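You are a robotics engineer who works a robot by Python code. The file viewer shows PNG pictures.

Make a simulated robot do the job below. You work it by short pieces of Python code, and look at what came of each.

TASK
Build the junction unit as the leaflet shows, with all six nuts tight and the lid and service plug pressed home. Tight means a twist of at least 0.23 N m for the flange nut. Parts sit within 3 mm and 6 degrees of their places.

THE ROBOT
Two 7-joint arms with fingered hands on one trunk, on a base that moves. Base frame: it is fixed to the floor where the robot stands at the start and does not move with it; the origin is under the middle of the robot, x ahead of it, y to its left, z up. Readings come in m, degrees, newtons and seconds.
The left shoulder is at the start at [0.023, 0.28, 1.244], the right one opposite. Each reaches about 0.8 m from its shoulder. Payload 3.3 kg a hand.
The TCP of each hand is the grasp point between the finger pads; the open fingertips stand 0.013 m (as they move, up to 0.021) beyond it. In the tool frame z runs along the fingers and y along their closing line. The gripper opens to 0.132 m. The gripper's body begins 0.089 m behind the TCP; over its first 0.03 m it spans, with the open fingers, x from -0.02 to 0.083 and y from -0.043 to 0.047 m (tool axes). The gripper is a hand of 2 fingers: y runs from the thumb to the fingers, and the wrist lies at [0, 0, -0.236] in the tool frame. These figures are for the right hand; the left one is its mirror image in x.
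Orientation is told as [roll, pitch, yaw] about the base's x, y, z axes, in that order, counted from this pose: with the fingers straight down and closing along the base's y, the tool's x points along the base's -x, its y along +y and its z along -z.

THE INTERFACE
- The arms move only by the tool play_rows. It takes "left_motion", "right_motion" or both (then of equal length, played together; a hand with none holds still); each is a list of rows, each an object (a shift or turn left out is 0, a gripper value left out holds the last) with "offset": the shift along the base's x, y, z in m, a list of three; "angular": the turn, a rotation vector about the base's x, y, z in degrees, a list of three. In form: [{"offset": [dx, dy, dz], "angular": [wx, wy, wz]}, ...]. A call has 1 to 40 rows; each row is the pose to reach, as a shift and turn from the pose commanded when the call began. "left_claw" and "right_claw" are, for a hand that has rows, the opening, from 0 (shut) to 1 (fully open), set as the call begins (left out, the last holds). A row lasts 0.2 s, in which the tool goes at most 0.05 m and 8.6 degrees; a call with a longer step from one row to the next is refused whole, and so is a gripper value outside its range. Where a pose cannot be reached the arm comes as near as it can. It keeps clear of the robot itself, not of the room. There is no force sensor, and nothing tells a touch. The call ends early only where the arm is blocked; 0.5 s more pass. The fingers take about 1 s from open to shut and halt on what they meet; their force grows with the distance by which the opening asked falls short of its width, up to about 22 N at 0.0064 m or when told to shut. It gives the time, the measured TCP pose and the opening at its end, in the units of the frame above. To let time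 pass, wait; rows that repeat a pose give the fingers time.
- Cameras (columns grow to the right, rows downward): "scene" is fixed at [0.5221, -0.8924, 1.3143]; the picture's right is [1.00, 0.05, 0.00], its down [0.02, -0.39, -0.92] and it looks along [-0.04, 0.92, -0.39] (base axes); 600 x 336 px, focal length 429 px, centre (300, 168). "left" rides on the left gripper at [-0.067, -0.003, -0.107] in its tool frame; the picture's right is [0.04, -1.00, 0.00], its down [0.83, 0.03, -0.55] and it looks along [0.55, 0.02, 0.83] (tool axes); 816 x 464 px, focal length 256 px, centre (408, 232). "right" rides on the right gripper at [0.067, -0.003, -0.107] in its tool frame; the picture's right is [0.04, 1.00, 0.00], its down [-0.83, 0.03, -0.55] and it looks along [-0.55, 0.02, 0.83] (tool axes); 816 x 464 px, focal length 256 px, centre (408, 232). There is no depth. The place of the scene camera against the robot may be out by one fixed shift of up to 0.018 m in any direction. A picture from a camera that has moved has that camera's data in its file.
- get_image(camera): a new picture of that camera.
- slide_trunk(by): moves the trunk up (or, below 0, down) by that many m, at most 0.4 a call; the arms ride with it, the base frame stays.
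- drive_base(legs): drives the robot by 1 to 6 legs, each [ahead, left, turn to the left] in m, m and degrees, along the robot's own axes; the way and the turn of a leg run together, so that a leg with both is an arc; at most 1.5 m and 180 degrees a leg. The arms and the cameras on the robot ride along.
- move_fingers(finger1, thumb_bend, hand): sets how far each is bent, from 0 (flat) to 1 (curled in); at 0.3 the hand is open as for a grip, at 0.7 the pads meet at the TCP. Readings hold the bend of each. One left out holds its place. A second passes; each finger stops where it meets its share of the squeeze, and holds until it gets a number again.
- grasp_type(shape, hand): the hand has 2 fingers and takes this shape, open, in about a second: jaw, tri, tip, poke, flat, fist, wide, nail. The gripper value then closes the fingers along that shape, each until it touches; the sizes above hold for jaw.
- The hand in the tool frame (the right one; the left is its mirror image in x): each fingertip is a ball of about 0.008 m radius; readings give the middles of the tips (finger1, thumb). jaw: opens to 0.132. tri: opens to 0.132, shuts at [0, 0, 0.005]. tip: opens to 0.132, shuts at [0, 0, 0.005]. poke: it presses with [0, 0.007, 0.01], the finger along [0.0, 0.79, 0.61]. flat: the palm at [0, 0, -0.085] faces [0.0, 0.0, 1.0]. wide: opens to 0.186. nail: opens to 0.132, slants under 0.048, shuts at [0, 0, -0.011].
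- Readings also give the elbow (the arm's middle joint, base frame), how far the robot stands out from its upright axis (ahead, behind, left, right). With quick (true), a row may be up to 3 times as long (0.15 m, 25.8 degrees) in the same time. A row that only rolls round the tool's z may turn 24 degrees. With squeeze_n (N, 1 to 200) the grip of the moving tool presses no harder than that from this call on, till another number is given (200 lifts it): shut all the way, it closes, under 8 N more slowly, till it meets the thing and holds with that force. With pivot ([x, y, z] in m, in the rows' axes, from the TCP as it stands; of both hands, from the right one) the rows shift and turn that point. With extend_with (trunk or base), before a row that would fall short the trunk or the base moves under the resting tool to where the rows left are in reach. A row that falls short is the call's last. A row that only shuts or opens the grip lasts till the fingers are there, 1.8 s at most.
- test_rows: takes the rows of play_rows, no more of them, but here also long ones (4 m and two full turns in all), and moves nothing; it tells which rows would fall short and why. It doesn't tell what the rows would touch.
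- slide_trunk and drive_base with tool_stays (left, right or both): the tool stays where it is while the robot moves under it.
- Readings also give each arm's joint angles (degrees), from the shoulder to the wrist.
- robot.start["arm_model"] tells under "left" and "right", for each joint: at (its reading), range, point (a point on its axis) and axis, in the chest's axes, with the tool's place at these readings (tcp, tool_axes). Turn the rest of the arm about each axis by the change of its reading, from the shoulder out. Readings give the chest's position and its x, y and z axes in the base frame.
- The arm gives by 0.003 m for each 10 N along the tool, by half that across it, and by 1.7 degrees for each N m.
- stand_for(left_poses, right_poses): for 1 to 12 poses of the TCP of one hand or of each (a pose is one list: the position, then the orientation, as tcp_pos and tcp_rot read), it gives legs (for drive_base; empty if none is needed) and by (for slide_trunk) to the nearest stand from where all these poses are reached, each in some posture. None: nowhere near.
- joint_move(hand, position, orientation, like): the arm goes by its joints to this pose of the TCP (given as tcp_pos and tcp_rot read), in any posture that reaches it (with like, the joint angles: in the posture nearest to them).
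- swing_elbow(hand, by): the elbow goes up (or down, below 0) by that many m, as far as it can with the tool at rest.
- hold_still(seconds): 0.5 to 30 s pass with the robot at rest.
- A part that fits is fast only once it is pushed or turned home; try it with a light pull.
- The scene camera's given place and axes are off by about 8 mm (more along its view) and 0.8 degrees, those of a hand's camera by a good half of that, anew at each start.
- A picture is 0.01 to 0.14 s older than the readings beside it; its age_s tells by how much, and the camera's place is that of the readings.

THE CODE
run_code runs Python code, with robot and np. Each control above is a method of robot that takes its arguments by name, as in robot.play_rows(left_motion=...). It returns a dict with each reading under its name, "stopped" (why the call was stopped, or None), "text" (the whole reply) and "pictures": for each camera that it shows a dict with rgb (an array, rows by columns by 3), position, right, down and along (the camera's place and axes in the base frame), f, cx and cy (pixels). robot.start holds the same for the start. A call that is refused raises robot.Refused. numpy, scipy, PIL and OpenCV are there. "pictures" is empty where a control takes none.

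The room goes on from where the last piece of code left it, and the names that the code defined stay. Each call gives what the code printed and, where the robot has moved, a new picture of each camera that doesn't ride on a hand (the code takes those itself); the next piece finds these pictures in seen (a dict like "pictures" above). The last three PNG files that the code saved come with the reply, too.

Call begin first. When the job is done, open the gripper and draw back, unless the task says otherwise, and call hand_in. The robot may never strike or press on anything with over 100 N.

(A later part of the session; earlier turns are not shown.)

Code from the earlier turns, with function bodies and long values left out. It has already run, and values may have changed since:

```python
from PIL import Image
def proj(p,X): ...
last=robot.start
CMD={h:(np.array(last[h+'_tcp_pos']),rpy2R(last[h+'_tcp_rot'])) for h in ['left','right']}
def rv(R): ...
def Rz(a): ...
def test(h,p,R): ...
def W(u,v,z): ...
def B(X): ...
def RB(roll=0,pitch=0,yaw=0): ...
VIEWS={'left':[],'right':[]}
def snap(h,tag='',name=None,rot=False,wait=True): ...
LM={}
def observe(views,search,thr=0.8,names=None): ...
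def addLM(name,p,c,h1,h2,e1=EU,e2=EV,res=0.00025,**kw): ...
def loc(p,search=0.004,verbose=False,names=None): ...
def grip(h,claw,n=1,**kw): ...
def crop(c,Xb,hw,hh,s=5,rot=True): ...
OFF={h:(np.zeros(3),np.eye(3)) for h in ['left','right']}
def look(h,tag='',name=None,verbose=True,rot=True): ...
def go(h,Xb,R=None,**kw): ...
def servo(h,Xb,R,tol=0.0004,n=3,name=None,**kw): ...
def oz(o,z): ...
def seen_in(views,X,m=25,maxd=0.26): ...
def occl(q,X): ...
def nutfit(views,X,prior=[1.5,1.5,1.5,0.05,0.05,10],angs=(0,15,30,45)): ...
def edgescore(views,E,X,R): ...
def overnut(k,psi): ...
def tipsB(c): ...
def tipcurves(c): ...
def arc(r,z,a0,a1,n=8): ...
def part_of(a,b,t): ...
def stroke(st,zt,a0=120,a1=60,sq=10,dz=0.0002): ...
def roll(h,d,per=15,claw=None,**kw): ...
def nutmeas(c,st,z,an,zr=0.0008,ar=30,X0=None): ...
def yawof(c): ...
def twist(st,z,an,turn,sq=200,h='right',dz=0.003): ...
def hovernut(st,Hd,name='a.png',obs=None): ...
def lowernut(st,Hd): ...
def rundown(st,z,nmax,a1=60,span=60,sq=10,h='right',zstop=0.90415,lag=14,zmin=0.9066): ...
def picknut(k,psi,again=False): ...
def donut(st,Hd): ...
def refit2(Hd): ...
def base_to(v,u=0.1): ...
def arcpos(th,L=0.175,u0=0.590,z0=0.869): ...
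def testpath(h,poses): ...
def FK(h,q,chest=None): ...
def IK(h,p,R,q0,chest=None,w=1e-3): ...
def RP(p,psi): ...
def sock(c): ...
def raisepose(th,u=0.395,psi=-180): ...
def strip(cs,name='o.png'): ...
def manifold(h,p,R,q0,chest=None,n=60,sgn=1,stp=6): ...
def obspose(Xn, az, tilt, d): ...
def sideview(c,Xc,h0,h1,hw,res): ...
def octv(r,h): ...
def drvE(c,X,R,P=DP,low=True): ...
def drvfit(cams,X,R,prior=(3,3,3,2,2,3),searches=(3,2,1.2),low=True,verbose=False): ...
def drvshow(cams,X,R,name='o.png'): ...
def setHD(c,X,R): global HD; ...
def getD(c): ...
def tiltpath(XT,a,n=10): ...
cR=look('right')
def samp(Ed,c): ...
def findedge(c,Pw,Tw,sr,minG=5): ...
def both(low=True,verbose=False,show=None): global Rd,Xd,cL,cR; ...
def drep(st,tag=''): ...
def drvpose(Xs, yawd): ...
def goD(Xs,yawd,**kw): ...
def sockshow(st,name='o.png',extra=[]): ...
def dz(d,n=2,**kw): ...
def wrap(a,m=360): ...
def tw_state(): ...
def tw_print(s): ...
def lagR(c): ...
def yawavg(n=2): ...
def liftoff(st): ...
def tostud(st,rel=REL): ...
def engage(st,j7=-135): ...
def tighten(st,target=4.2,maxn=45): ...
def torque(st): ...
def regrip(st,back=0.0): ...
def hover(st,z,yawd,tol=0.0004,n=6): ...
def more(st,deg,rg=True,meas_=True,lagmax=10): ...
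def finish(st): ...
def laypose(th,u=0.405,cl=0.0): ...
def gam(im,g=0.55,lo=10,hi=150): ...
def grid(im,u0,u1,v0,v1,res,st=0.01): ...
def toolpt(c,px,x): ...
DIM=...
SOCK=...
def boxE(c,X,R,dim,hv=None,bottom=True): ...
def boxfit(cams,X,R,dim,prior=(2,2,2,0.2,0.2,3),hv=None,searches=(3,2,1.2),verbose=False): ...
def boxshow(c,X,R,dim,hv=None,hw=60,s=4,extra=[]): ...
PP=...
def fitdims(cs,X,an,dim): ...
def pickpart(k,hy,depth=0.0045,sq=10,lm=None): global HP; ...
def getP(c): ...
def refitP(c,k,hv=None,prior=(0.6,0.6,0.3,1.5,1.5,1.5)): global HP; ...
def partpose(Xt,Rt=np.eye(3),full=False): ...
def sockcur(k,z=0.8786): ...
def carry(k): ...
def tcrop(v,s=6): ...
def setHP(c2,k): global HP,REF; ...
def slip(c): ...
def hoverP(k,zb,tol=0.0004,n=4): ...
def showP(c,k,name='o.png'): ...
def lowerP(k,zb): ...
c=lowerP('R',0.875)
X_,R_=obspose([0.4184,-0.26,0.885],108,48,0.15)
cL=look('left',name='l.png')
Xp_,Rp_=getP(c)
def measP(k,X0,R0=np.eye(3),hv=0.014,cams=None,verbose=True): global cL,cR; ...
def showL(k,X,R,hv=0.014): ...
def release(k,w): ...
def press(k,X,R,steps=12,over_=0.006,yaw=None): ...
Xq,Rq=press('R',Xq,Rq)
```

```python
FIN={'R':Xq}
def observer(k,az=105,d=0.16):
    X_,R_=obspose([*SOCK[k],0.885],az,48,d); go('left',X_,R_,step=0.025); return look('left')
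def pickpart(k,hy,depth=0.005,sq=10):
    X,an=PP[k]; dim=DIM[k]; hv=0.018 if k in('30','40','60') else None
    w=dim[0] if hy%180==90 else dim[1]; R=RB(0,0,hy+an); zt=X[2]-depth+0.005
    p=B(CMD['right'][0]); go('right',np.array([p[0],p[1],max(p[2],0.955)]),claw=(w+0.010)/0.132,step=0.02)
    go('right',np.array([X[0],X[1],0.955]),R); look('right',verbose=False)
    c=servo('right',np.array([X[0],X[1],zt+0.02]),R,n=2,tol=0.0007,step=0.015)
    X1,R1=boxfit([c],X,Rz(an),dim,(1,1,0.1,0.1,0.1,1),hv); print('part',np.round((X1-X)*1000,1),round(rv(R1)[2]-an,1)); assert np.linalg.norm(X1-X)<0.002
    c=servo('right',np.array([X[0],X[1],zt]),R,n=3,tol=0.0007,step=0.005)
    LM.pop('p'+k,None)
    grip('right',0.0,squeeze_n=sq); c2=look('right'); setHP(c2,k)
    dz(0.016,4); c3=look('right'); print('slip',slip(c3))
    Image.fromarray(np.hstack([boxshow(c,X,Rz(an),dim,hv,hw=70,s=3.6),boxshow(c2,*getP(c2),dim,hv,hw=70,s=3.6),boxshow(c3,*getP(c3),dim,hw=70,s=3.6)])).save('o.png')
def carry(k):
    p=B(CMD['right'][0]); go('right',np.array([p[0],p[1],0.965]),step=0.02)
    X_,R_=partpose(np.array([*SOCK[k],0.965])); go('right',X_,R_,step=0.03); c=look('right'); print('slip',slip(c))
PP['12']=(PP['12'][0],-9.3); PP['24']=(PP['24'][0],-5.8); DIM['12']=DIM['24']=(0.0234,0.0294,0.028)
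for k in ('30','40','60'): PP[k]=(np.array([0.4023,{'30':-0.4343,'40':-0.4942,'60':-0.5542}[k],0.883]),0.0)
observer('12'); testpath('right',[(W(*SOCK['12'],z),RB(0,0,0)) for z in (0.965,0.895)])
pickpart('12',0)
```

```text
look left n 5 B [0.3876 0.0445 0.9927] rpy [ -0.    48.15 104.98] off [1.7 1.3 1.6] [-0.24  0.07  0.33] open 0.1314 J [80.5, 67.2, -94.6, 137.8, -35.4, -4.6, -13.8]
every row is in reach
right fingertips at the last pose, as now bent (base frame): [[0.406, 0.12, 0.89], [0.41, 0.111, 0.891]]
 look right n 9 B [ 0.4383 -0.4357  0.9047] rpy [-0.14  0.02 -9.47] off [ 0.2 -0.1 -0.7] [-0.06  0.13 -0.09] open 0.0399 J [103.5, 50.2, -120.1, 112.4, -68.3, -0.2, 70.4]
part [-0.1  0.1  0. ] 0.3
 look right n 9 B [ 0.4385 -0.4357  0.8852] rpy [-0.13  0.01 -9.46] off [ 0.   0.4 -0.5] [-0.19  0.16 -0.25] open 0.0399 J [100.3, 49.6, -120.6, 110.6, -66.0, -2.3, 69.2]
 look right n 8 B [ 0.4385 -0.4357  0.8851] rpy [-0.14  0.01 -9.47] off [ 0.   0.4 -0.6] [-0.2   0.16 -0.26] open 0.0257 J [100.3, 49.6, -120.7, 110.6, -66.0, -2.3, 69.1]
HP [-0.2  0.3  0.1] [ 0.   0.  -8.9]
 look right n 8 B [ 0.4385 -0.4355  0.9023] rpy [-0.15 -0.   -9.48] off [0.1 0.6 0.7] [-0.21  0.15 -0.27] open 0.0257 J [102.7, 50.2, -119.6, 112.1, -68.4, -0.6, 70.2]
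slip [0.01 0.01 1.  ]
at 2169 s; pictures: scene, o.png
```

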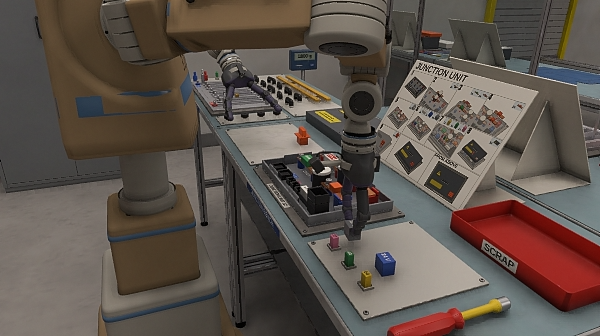

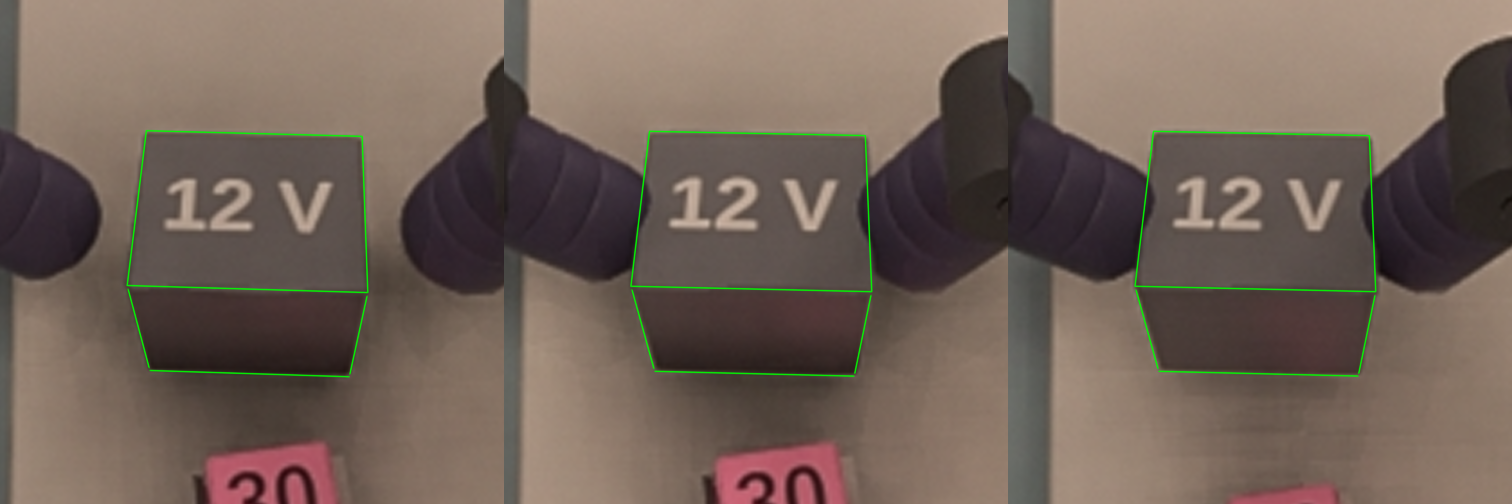

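```python
def insert(k,ztarget=0.875,n=5):
    global Xq,Rq
    hoverP(k,0.882); c=lowerP(k,0.8765); Xq,Rq=measP(k,getP(c)[0]+[0,0,0.0005])
    for i in range(n):
        if Xq[2]-DIM[k][2]<ztarget or OFF['right'][0][2]>0.0035: break
        dz(-0.0015,1); Xq,Rq=measP(k,Xq-[0,0,0.0007],Rq)
    X,R=getP(cR)
    Image.fromarray(np.hstack([gam(boxshow(cL,Xq,Rq,DIM[k],0.014,hw=42,s=9),0.7,0,220),gam(boxshow(cR,Xq,Rq,DIM[k],0.014,hw=84,s=4.5,extra=sockcur(k)),0.7,0,220)])).save('o.png')
carry('12'); insert('12')
```

```text
look right n 12 B [ 0.4185 -0.0698  0.9633] rpy [ 0.4  -0.05 -0.66] off [ 0.4  0.2 -1.1] [ 0.19  0.1  -0.33] open 0.0257 J [106.1, -15.3, -107.0, 82.7, -70.4, 17.0, 100.3]
slip [0.07 0.39 0.96]
 hover err [-0.6  1.1  0.4] rot [-0.4 -0.   0.4] n 8 slip [0.1  0.41 0.96]
 hover err [ 0.7 -0.2  0.6] rot [ 0.  -0.2 -0.1] n 8 slip [0.1  0.41 0.96]
 hover err [ 0.   0.3 -0.2] rot [ 0.  -0.2 -0.1] n 8 slip [0.1  0.41 0.96]
 low: bottom err [0.5 0.1] z 0.8772 want 0.8765 rot [ 0.1 -0.2 -0.1] slip [0.31 0.88 0.97] open 0.0258
  top err [0.4 0.1] z 0.9059 rot [-0.3  1.4 -0.3] hand z 0.9053 cmd z 0.9052 open 0.0258
  top err [0.5 0.3] z 0.9051 rot [-0.5  1.7 -0.5] hand z 0.904 cmd z 0.9037 open 0.0258
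  top err [0.2 0.4] z 0.9044 rot [-0.5  0.4 -0.3] hand z 0.9037 cmd z 0.9022 open 0.0258
  top err [-0.3  0.3] z 0.9043 rot [-0.2 -0.6 -0.1] hand z 0.9032 cmd z 0.9007 open 0.026
  top err [-0.7  0.2] z 0.9033 rot [-0.2 -1.1 -0. ] hand z 0.9018 cmd z 0.8992 open 0.0261
  top err [-0.1 -0.3] z 0.9021 rot [ 0.9  0.1 -0.3] hand z 0.9001 cmd z 0.8977 open 0.028
at 2186 s; pictures: scene, o.png
```

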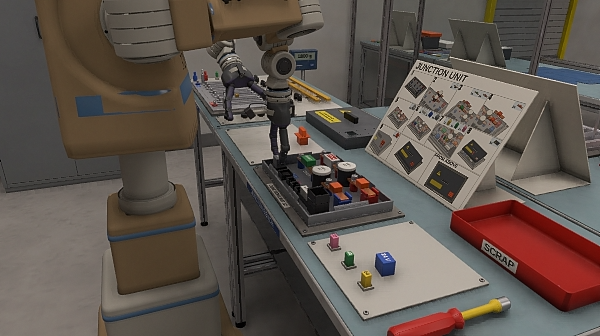

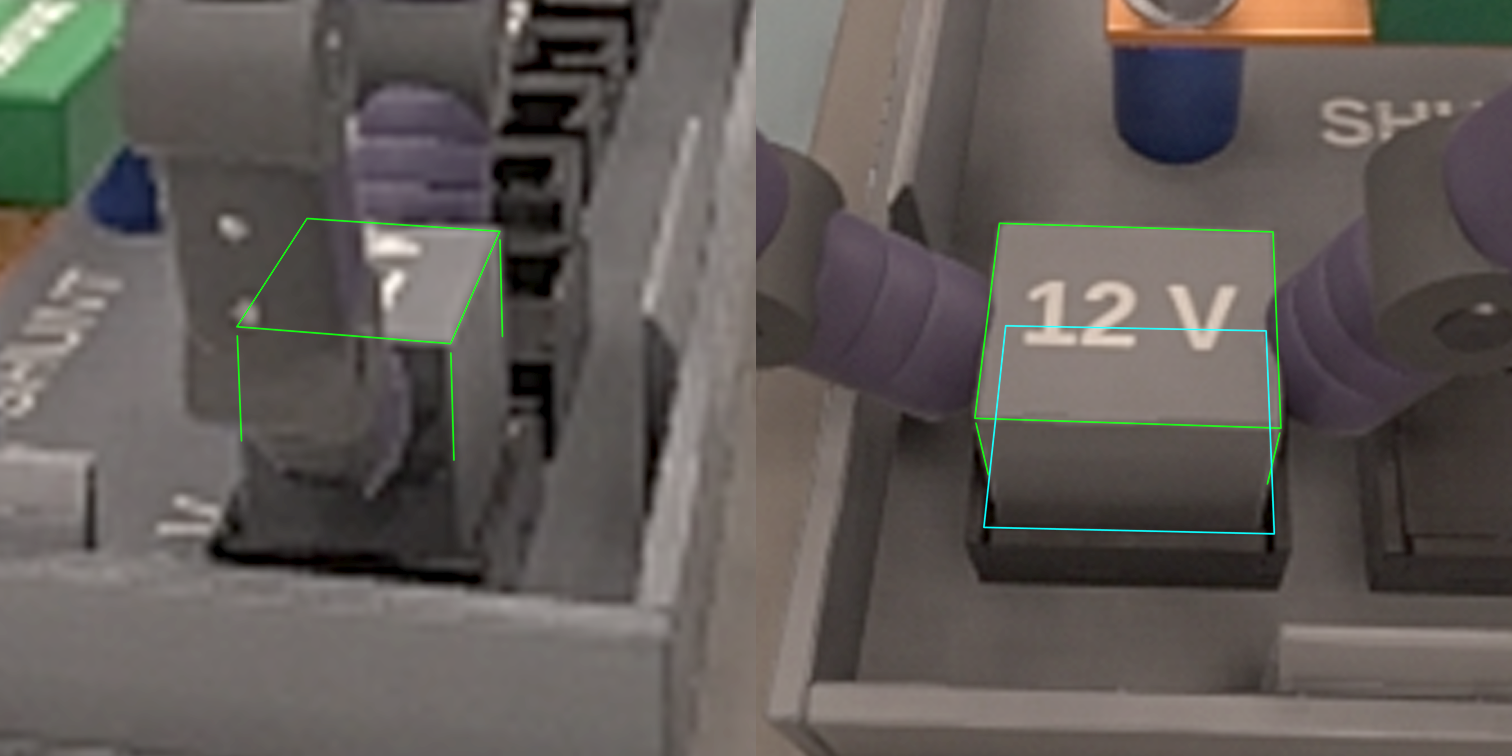

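```python
def release(k,w):
    dz(0.0015,1); grip('right',(w+0.005)/0.132); dz(0.022,4); return measP(k,Xq,Rq)
Xq,Rq=release('12',DIM['12'][1]); Xq,Rq=press('12',Xq,Rq); showL('12',Xq,Rq,0.011); FIN['12']=Xq
```

```text
top err [-0.2 -0.3] z 0.9024 rot [ 0.9 -0.1 -0.2] hand z 0.9212 cmd z 0.9212 open 0.0345
 look right n 7 B [ 0.4188 -0.0701  0.9191] rpy [-0.2  -0.06  0.15] off [ 0.7 -0.2 -0.3] [ 0.   -0.12 -0.03] open 0.0 J [97.6, -16.7, -108.5, 78.0, -71.4, 10.4, 96.1]
 look right n 7 B [ 0.4182 -0.0685  0.9195] rpy [-0.21 -0.06  0.16] off [ 0.5  0.3 -0.1] [-0.21 -0.18  0.12] open 0.0 J [97.6, -17.0, -108.4, 77.7, -71.4, 10.5, 96.1]
  top err [-0.1 -0.1] z 0.9019 rot [ 0.4  1.  -0.1] hand z 0.9149 cmd z 0.9141 open 0.0
      push 0.8 mm ~ 3 N
  top err [-0.4  0.1] z 0.9019 rot [-0.3  0.  -0.2] hand z 0.9146 cmd z 0.9126 open 0.0
      push 2.1 mm ~ 7 N
  top err [-0.7  0.6] z 0.9003 rot [-1.4 -0.6 -0.5] hand z 0.9128 cmd z 0.9111 open 0.0
      push 1.7 mm ~ 6 N
  top err [-0.8  0.3] z 0.8997 rot [-1.7 -0.3 -1. ] hand z 0.9122 cmd z 0.9096 open 0.0
      push 2.6 mm ~ 9 N
  top err [-0.6  0.1] z 0.8989 rot [-0.8 -0.1 -0.5] hand z 0.9114 cmd z 0.9081 open 0.0
      push 3.4 mm ~ 11 N
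  top err [-0.5  0.2] z 0.8988 rot [-0.8 -0.8 -0.4] hand z 0.9112 cmd z 0.9066 open 0.0
      push 4.7 mm ~ 16 N
  top err [-0.5  0.2] z 0.8988 rot [-0.4 -0.5 -0.3] hand z 0.9112 cmd z 0.9051 open 0.0
      push 6.1 mm ~ 20 N
  top err [-0.3  0.1] z 0.8987 rot [-1.3  0.2 -0.6] hand z 0.9349 cmd z 0.9351 open 0.0
at 2202 s; pictures: scene, o.png
```

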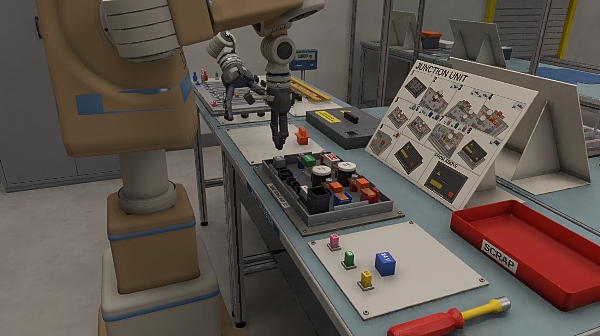

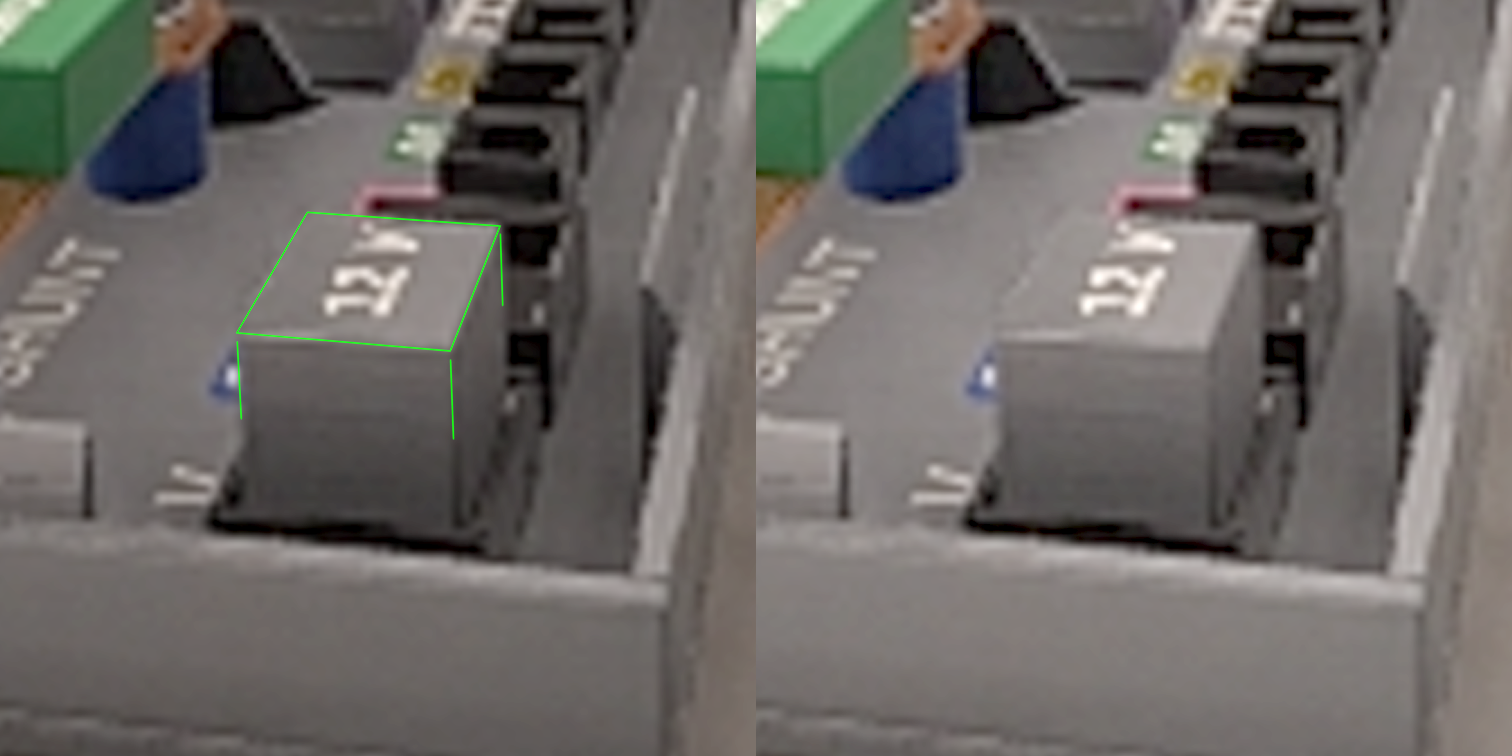

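```python
pickpart('24',90,depth=0.004); Image.open('o.png').save('o2.png'); observer('24'); carry('24'); insert('24',ztarget=0.876)
```

```text
look right n 5 B [ 0.4516 -0.5299  0.9072] rpy [-0.   -0.05 84.11] off [-0.3 -0.4 -0. ] [ 0.11  0.12 -0.06] open 0.0321 J [109.2, 59.1, -129.4, 100.4, -65.3, 5.1, -44.1]
 look right n 5 B [ 0.4531 -0.5279  0.9058] rpy [-0.01 -0.05 84.12] off [-0.6  0.8 -0.5] [ 0.16  0.11 -0.14] open 0.0321 J [108.8, 58.7, -129.2, 100.1, -65.0, 5.0, -43.9]
part [ 0.2 -0.5 -0. ] -0.4
 look right n 4 B [ 0.4542 -0.5295  0.8872] rpy [ 0.01 -0.07 84.1 ] off [0.3 0.4 0.4] [ 0.23  0.11 -0.24] open 0.0321 J [102.0, 59.1, -124.0, 97.5, -65.1, 2.6, -46.0]
 look right n 4 B [ 0.4535 -0.5291  0.8867] rpy [ 0.01 -0.08 84.09] off [0.5 0.3 0.9] [ 0.32  0.11 -0.35] open 0.0321 J [102.0, 59.2, -124.0, 97.7, -65.0, 2.5, -45.9]
 look right n 3 B [ 0.4535 -0.5291  0.8867] rpy [ 0.01 -0.07 84.11] off [0.5 0.3 0.8] [ 0.3   0.11 -0.34] open 0.0202 J [102.0, 59.2, -124.0, 97.7, -65.0, 2.5, -45.9]
HP [-0.   0.7  1.4] [ 0.   0.  -6.3]
 look right n 4 B [ 0.4533 -0.5295  0.9012] rpy [-0.01 -0.06 84.11] off [ 0.2 -0.1 -0.7] [ 0.29  0.09 -0.34] open 0.0202 J [104.1, 59.9, -123.3, 98.9, -67.5, 3.3, -45.6]
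slip [-0.01 -0.    1.  ]
 look left n 5 B [ 0.3883 -0.0032  0.9912] rpy [ -0.12  48.03 104.87] off [ 2.3 -0.8  0.7] [-0.25 -0.01  0.28] open 0.1314 J [80.1, 56.3, -96.7, 137.1, -33.9, -13.6, -9.0]
 look right n 4 B [ 0.4177 -0.1134  0.9667] rpy [ 0.1  -0.04 90.4 ] off [-1.1  2.5 -0.4] [ 0.33  0.19 -0.33] open 0.0202 J [107.7, -7.2, -108.3, 93.9, -68.3, 15.4, 11.8]
slip [-0.31  0.08  0.94]
 hover err [ 2.5 -2.5  0. ] rot [-0.3 -0.3  0.5] n 4 slip [-0.26  0.09  0.95]
 hover err [ 0.4 -0.6  0.4] rot [-0.3 -0.2  0. ] n 5 slip [-0.27  0.09  0.95]
 hover err [-0.2 -0.3 -0.3] rot [-0.4 -0.2  0. ] n 5 slip [-0.27  0.09  0.95]
 low: bottom err [-0.3 -0.5] z 0.8776 want 0.8765 rot [-0.4 -0.2  0. ] slip [-0.6   0.01  0.93] open 0.0201
  top err [ 0.1 -0.9] z 0.9061 rot [2.2 1.6 0.4] hand z 0.907 cmd z 0.9062 open 0.0201
  top err [-0.4 -0.3] z 0.9048 rot [1.3 1.2 0.5] hand z 0.9055 cmd z 0.9047 open 0.0209
  top err [-0.9 -0.6] z 0.9037 rot [ 0.9 -0.9  0.5] hand z 0.9039 cmd z 0.9032 open 0.0213
at 2232 s; pictures: scene, o2.png, o.png
```

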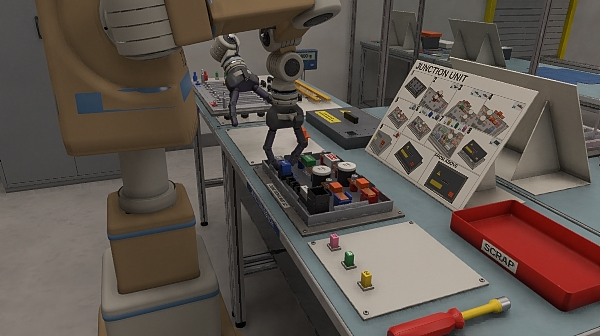

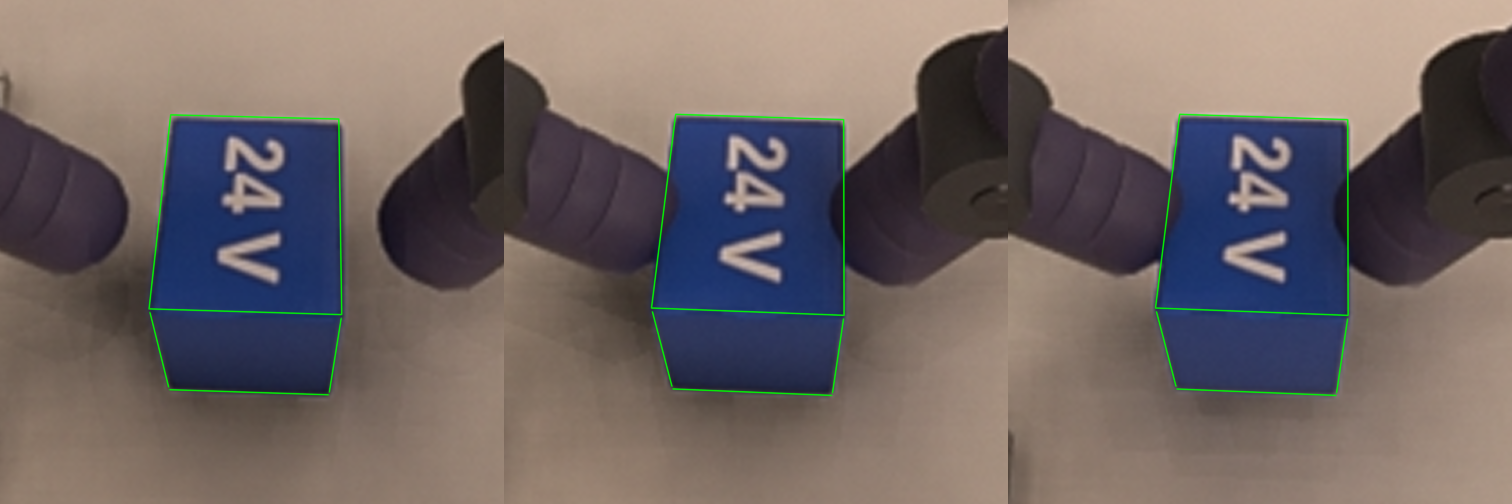

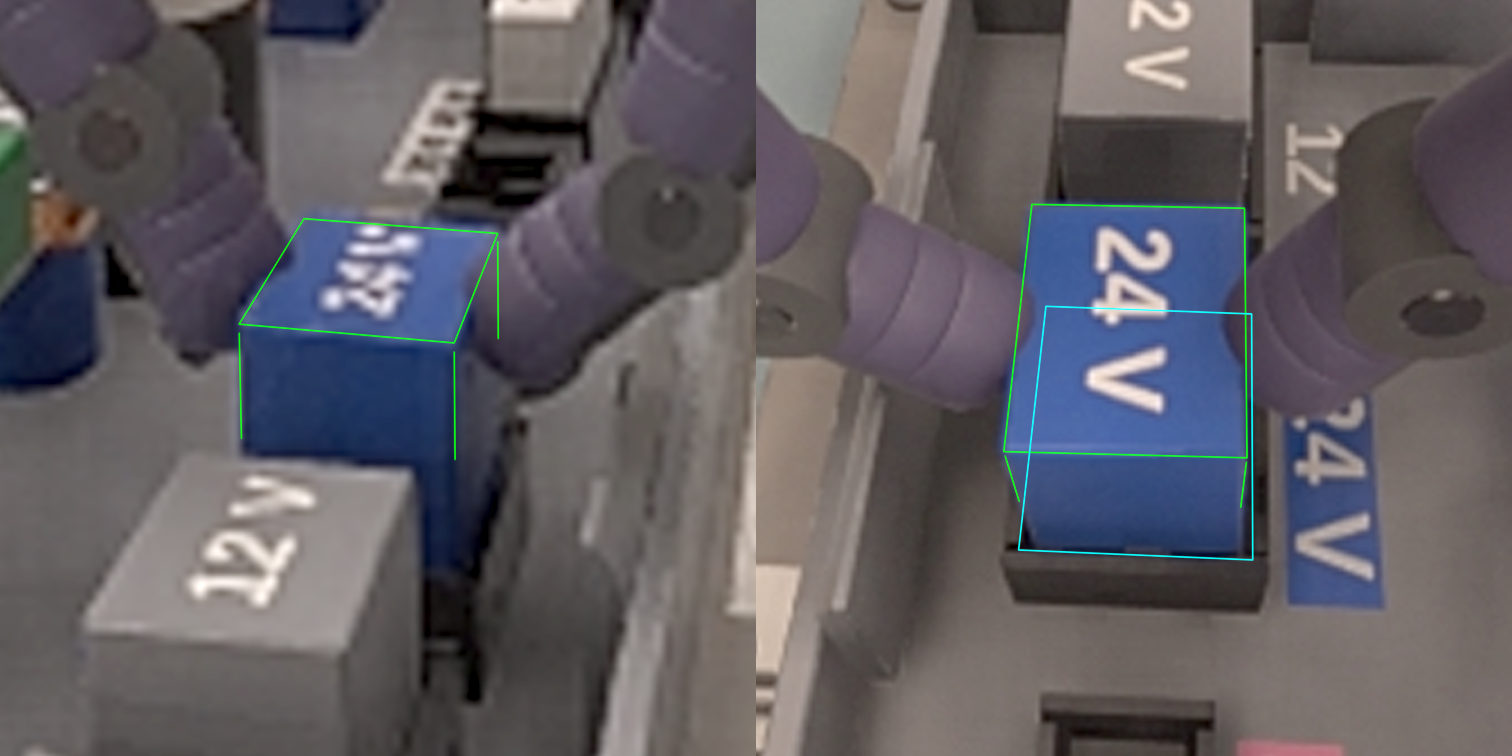

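```python
Xq,Rq=release('24',DIM['24'][0]); Xq,Rq=press('24',Xq,Rq); showL('24',Xq,Rq,0.011); FIN['24']=Xq
print({k:np.round(v['X'],3).tolist() for k,v in LM.items()})
```

```text
top err [-1.  -0.2] z 0.9041 rot [ 0.6 -0.9  0.3] hand z 0.9263 cmd z 0.9267 open 0.0297
 look right n 5 B [ 0.4186 -0.1159  0.9212] rpy [ 0.36  0.11 89.93] off [ 0.3  1.  -0.3] [-0.13  0.34 -0.05] open 0.0002 J [103.0, -8.5, -113.2, 91.8, -64.6, 11.6, 11.2]
  top err [-0.7  0.6] z 0.9023 rot [ 5.1 -1.2  1.4] hand z 0.9166 cmd z 0.916 open 0.0002
      push 0.9 mm ~ 3 N
  top err [-0.7  0.5] z 0.9023 rot [ 5.3 -1.1  1.3] hand z 0.9165 cmd z 0.9145 open 0.0002
      push 2.3 mm ~ 8 N
  top err [0.  1.1] z 0.9006 rot [8.4 1.8 1. ] hand z 0.9152 cmd z 0.913 open 0.0002
      push 2.5 mm ~ 8 N
  top err [0.1 0.5] z 0.9011 rot [3.  0.3 0.6] hand z 0.9147 cmd z 0.9115 open 0.0002
      push 3.5 mm ~ 12 N
  top err [0.1 0.3] z 0.8994 rot [1.5 0.1 0.6] hand z 0.9127 cmd z 0.91 open 0.0002
      push 3.0 mm ~ 10 N
  top err [ 0.2 -0.3] z 0.8983 rot [-0.3  0.4  0.5] hand z 0.9111 cmd z 0.9085 open 0.0002
      push 2.9 mm ~ 10 N
  top err [ 0.  -0.4] z 0.8982 rot [-1.9 -0.9  0.2] hand z 0.9108 cmd z 0.907 open 0.0002
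      push 4.1 mm ~ 14 N
  top err [ 0.1 -0.6] z 0.8982 rot [-2.7 -1.1 -0.1] hand z 0.9107 cmd z 0.9055 open 0.0002
      push 5.5 mm ~ 18 N
  top err [ 0.1 -0.6] z 0.8983 rot [-3.  -1.3 -0.2] hand z 0.9106 cmd z 0.904 open 0.0002
      push 6.9 mm ~ 23 N
  top err [ 0.2 -0.3] z 0.8983 rot [-0.9  0.6  0.4] hand z 0.9335 cmd z 0.934 open 0.0002
{'12V': [0.444, -0.069, 0.865], '24V': [0.444, -0.116, 0.865], '30': [0.438, -0.158, 0.865], '40': [0.437, -0.186, 0.865], '60': [0.437, -0.214, 0.865], 'R': [0.439, -0.26, 0.865], 'Lf1': [0.751, -0.155, 0.918], 'Lf2': [0.734, -0.202, 0.89], 'Lf3': [0.758, -0.297, 0.933], 'Lf4': [0.742, -0.299, 0.904], 'Lf5': [0.727, -0.364, 0.88], 'Lf6': [0.758, -0.091, 0.93], 'Lf7': [0.739, -0.052, 0.896], 'Lf8': [0.802, -0.166, 1.006], 'Lf9': [0.801, -0.266, 1.006], 'R1': [0.544, -0.074, 0.905], 'R2': [0.544, -0.164, 0.905], 'R3': [0.544, -0.244, 0.905], 'B1': [0.478, -0.074, 0.905], 'B2': [0.478, -0.164, 0.905], 'B3': [0.478, -0.244, 0.905], 'S1': [0.593, -0.408, 0.86], 'S2': [0.593, -0.61, 0.86], 'S3': [0.371, -0.408, 0.86], 'S4': [0.371, -0.61, 0.86], 'S5': [0.593, -0.365, 0.862], 'S6': [0.371, -0.365, 0.862], 'S7': [0.594, 0.02, 0.86], 'S8': [0.371, 0.02, 0.86], 'S9': [0.594, -0.023, 0.862], 'S10': [0.371, -0.023, 0.862], 'p30': [0.402, -0.434, 0.883], 'p40': [0.402, -0.494, 0.883], 'p60': [0.402, -0.554, 0.883], 'S11': [0.371, 0.322, 0.86], 'S12': [0.594, 0.322, 0.86], 'uC1': [0.544, -0.204, 0.914], 'uC2': [0.478, -0.204, 0.915], 'uF': [0.544, -0.119, 0.904], 'uS': [0.478, -0.119, 0.91]}
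at 2249 s; pictures: scene, o.png
```

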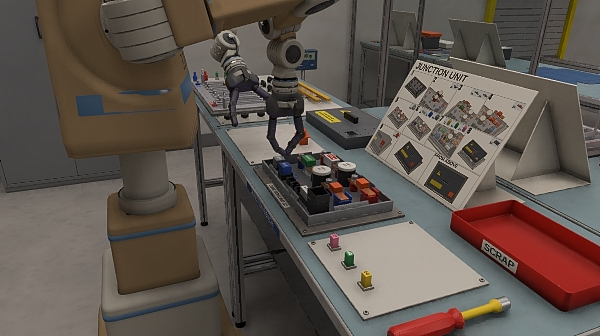

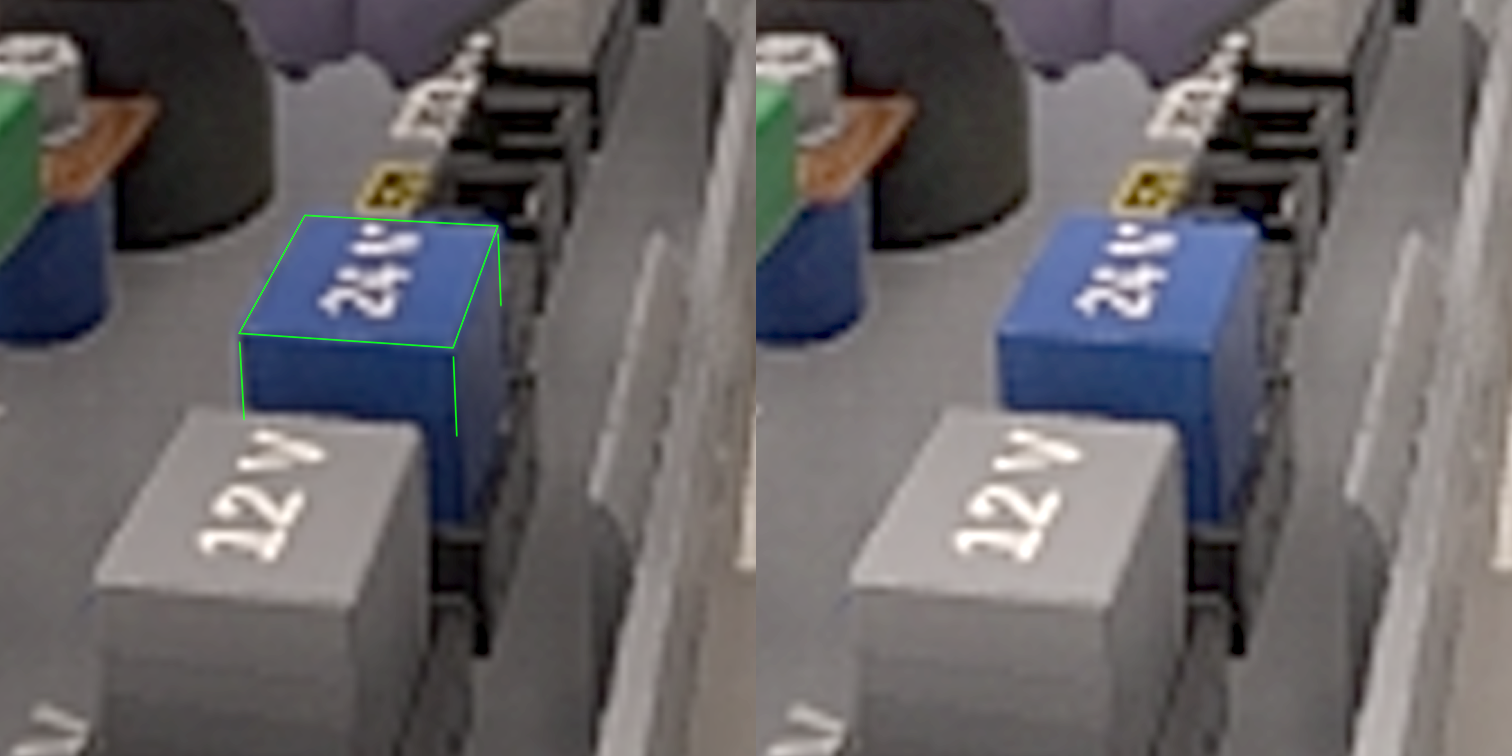

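```python
go('right',np.array([0.4184,-0.116,0.965]),step=0.02); go('right',np.array([0.45,-0.17,0.97]),RB(0,0,0),claw=1.0); c=look('right',name='r.png')
addLM('q12',c,[0.4194,-0.069,0.8986],0.007,0.0125); addLM('q24',c,[0.4194,-0.116,0.8985],0.007,0.0125); addLM('qR',c,[0.4188,-0.26,0.8941],0.0048,0.019)
go('right',np.array([0.43,-0.30,0.97]),RB(0,0,90)); c=look('right')
print([(o[1],np.round(o[2]-proj(c,W(*LM[o[1]]['X'])),2)) for o in observe([c],0.0015)])
pickpart('60',90,depth=0.0045); Image.open('o.png').save('o2.png'); observer('60',az=106,d=0.15); carry('60'); insert('60',ztarget=0.876)
```

```text
look right n 13 B [ 0.4509 -0.1703  0.9705] rpy [-0.03 -0.15 -0.15] off [ 0.5 -0.3  0. ] [-0.13 -0.03 -0.2 ] open 0.1305 J [108.8, 3.1, -109.6, 96.8, -69.5, 15.4, 94.5]
 look right n 12 B [ 0.43   -0.3     0.9697] rpy [ 0.28 -0.3  89.98] off [ 0.5 -0.3 -0.3] [ 0.17  0.25 -0.22] open 0.1305 J [118.0, 24.9, -123.4, 118.9, -59.8, 11.9, 0.8]
[('12V', array([-0.08, -0.07])), ('24V', array([-0.04, -0.03])), ('30', array([-0.  , -0.02])), ('40', array([-0.03,  0.01])), ('60', array([-0.01, -0.02])), ('Lf1', array([ 0.01, -0.03])), ('Lf2', array([0.07, 0.01])), ('Lf6', array([-0.02, -0.01])), ('Lf7', array([-0.05,  0.02])), ('S5', array([-0.11,  0.01])), ('S6', array([-0.06, -0.12])), ('uC2', array([0.06, 0.21])), ('uF', array([-0.93,  0.25])), ('q24', array([0.07, 0.5 ])), ('qR', array([0.2 , 1.41]))]
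 look right n 9 B [ 0.4032 -0.5528  0.9041] rpy [ 0.01 -0.01 89.96] off [-0.6  0.   0.2] [ 0.19  0.27 -0.28] open 0.0199 J [115.1, 69.9, -132.5, 110.0, -68.8, 1.0, -51.9]
 look right n 8 B [ 0.4029 -0.554   0.9036] rpy [ 0.02 -0.02 89.96] off [-0.   0.2  0.3] [ 0.21  0.29 -0.32] open 0.0199 J [115.0, 70.1, -132.6, 109.8, -68.7, 1.0, -52.2]
part [-0.  -0.6  0. ] 0.5
 look right n 3 B [ 0.4021 -0.5544  0.8825] rpy [ 0.01 -0.04 90.  ] off [-0.3  0.  -0.7] [ 0.25  0.3  -0.32] open 0.0199 J [111.9, 70.2, -131.2, 109.1, -67.5, -0.3, -52.8]
 look right n 4 B [ 0.4022 -0.5546  0.8829] rpy [-0.   -0.04 89.98] off [-0.3 -0.4 -1.3] [ 0.29  0.3  -0.34] open 0.0199 J [112.0, 70.2, -131.2, 109.1, -67.6, -0.2, -52.9]
 look right n 4 B [ 0.4019 -0.5536  0.8843] rpy [-0.35  0.05 90.47] off [-0.8  0.1 -0.5] [ 0.24 -0.05  0.13] open 0.0199 J [111.1, 71.1, -128.8, 110.0, -69.0, -1.0, -53.0]
 look right n 3 B [ 0.4019 -0.5537  0.8843] rpy [-0.37  0.03 90.46] off [-0.7  0.1 -0.5] [ 0.26 -0.06  0.12] open 0.0076 J [111.1, 71.1, -128.8, 110.0, -69.0, -1.0, -53.0]
HP [0.5 0.2 1.3] [0.  0.  0.3]
 look right n 7 B [ 0.402  -0.5537  0.9003] rpy [-0.37  0.11 90.46] off [-0.6  0.1 -0.5] [ 0.18 -0.07  0.12] open 0.0076 J [113.6, 71.8, -127.6, 111.1, -72.3, 0.4, -52.5]
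slip [-0.01 -0.02  1.  ]
 look left n 7 B [ 0.3874 -0.1043  0.9857] rpy [  0.02  47.85 105.81] off [2.  1.7 1. ] [-0.11  0.05  0.08] open 0.1314 J [83.7, 31.5, -95.7, 132.8, -39.2, -26.7, 9.8]
 look right n 10 B [ 0.4191 -0.2138  0.966 ] rpy [ 0.05  0.22 89.98] off [-0.1 -0.2 -0.8] [-0.04 -0.02 -0.09] open 0.0078 J [112.5, 11.5, -109.6, 112.7, -68.4, 13.7, 11.0]
slip [-0.08  0.02  0.99]
 hover err [-0.3  1.9  0.2] rot [ 0.2  0.5 -0.2] n 5 slip [-0.07  0.02  0.98]
 hover err [ 0.3  0.3 -0.8] rot [ 0.  -0.   0.3] n 5 slip [-0.07  0.02  0.98]
 low: bottom err [ 0.3 -0.6] z 0.8771 want 0.8765 rot [0.  0.1 0.3] slip [0.35 0.02 0.92] open 0.0079
  top err [-0.1 -1. ] z 0.9041 rot [ 5.4 -1.   0.4] hand z 0.9043 cmd z 0.9047 open 0.0079
  top err [ 0.4 -1.7] z 0.9041 rot [6.4 2.  0.3] hand z 0.9035 cmd z 0.9032 open 0.0079
  top err [ 0.4 -1.7] z 0.9031 rot [ 6.7  2.2 -0.1] hand z 0.9023 cmd z 0.9017 open 0.0084
  top err [ 0.2 -1.3] z 0.9022 rot [6.9 1.5 0.5] hand z 0.9015 cmd z 0.9002 open 0.0085
  top err [ 0.5 -2.1] z 0.9019 rot [6.8 1.7 1.1] hand z 0.9007 cmd z 0.8987 open 0.0086
at 2290 s; pictures: scene, r.png, o2.png, o.png
```

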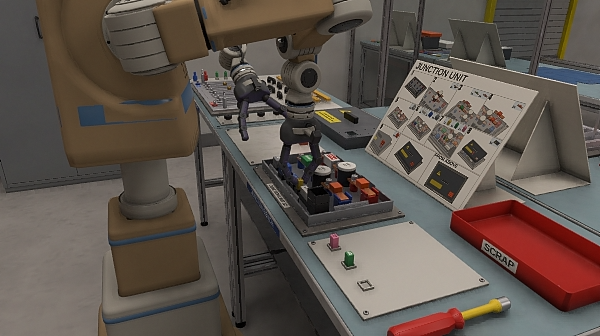

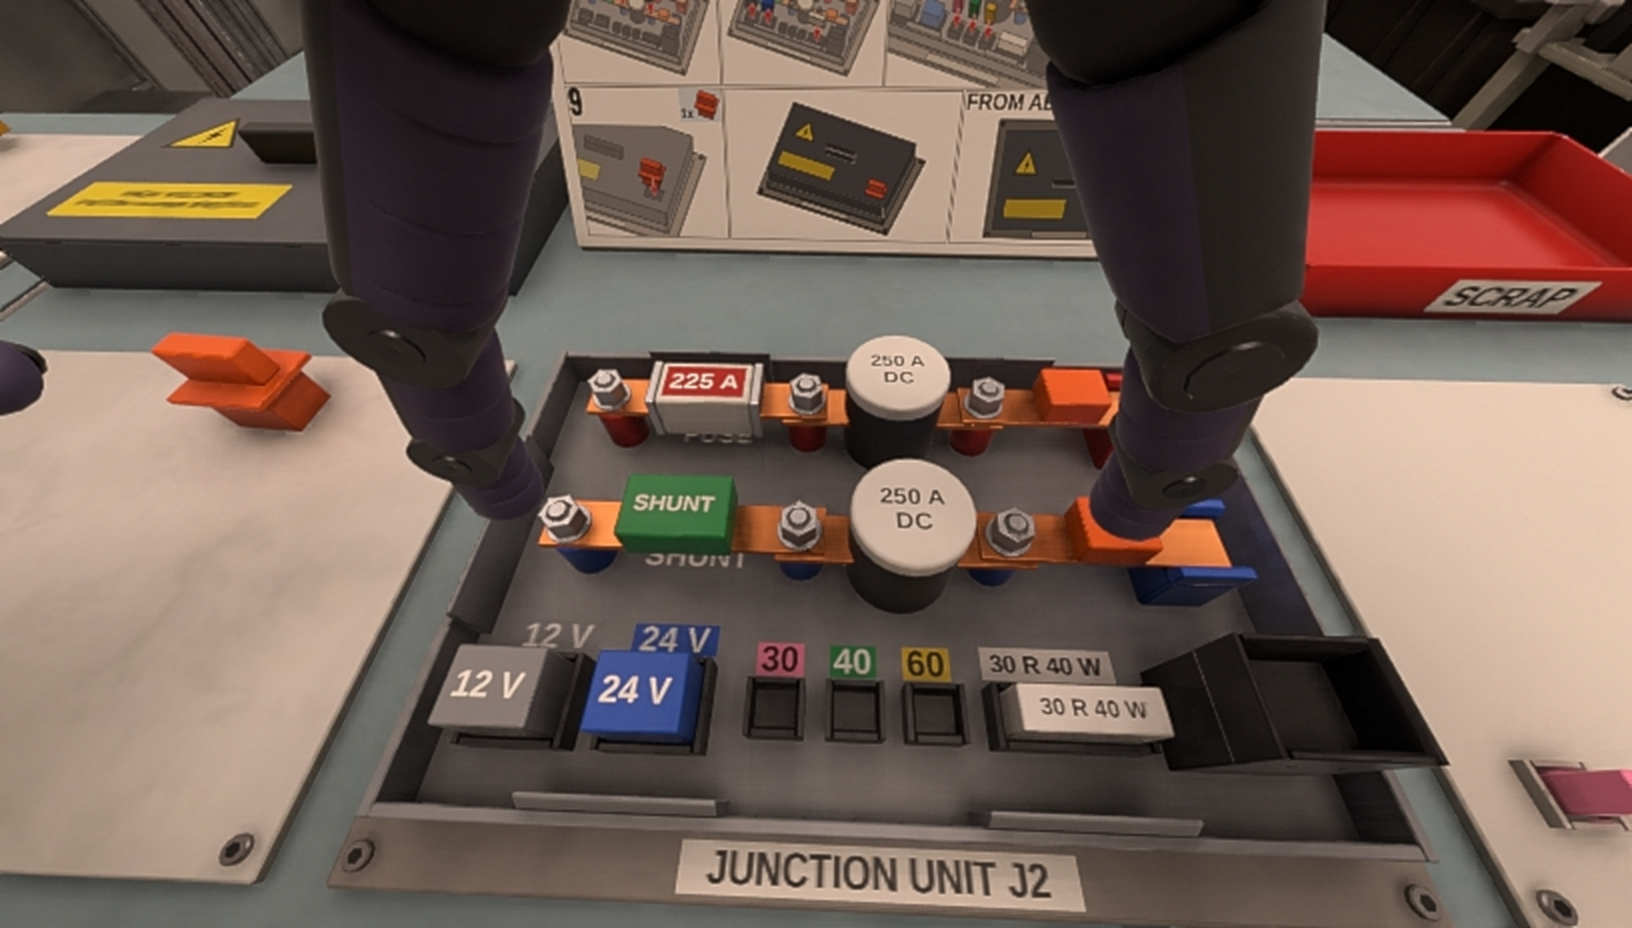

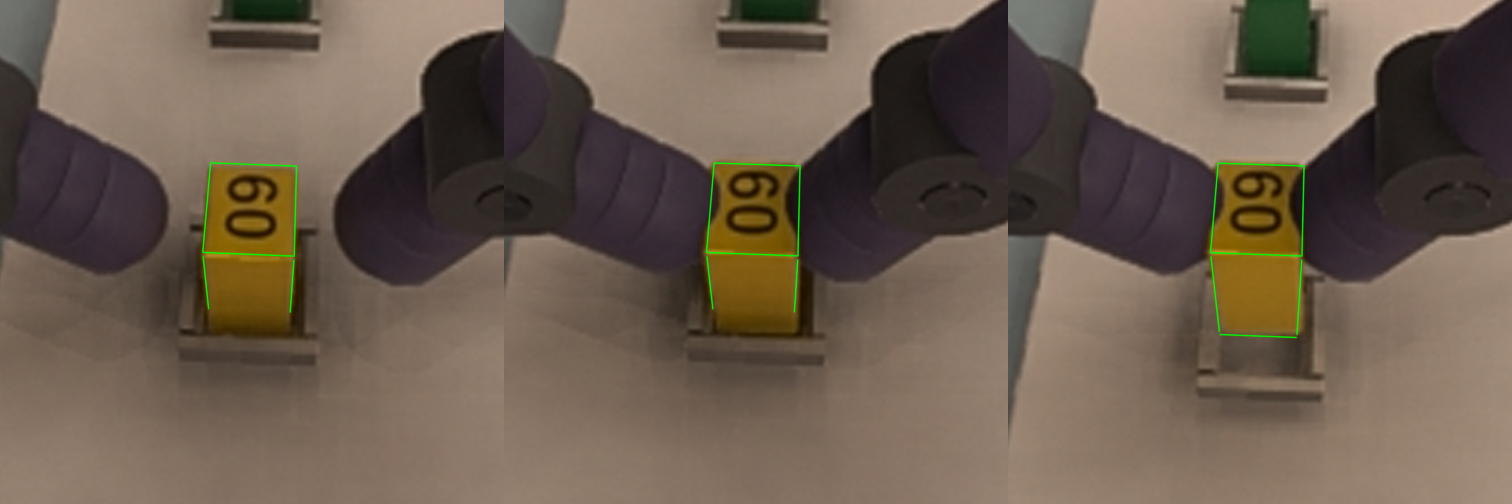

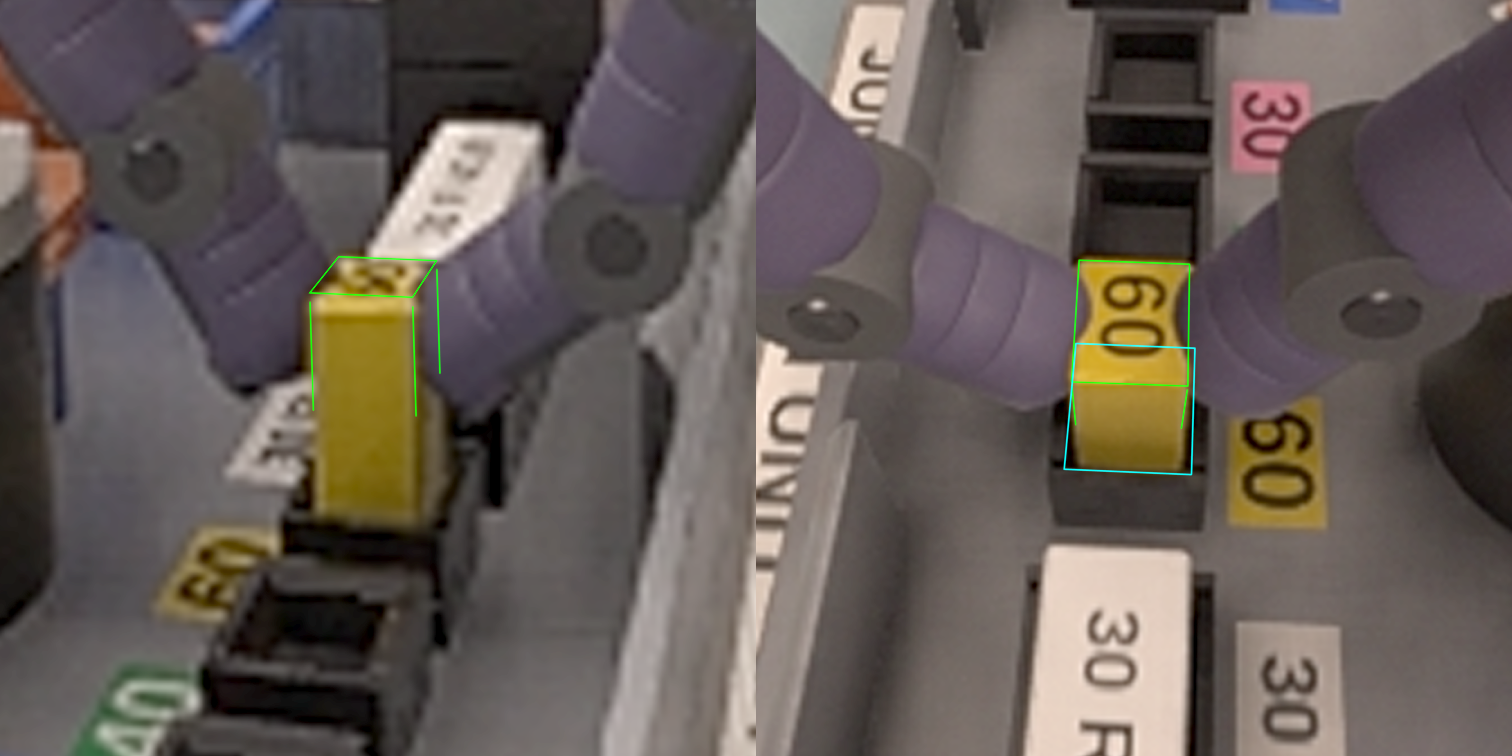

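```python
print(B(cR['true'][0]))
cA=loc([v for v in VIEWS['right'] if np.linalg.norm(B(v['tcp'][0])-[0.451,-0.170,0.9705])<0.003][-1],names=[k for k in LM if not k.startswith('q')])
addLM('q12',cA,[0.4194,-0.069,0.899],0.007,0.0125); addLM('q24',cA,[0.4194,-0.116,0.899],0.007,0.0125); addLM('qR',cA,[0.4188,-0.26,0.895],0.0048,0.019)
Rq=np.eye(3); Xq=np.array([*SOCK['60'],0.902]); Xq,Rq=release('60',DIM['60'][0])
Image.fromarray(np.hstack([gam(boxshow(cL,Xq,Rq,DIM['60'],0.014,hw=42,s=9),0.7,0,220),gam(boxshow(cR,Xq,Rq,DIM['60'],0.014,hw=63,s=6,extra=sockcur('60')),0.7,0,220)])).save('o.png')
```

```text
[ 0.4194 -0.2146  0.9007]
  top err [ 0.3 -2.1] z 0.9017 rot [6.3 0.6 0.5] hand z 0.9217 cmd z 0.9222 open 0.0178
at 2294 s; pictures: scene, o.png
```

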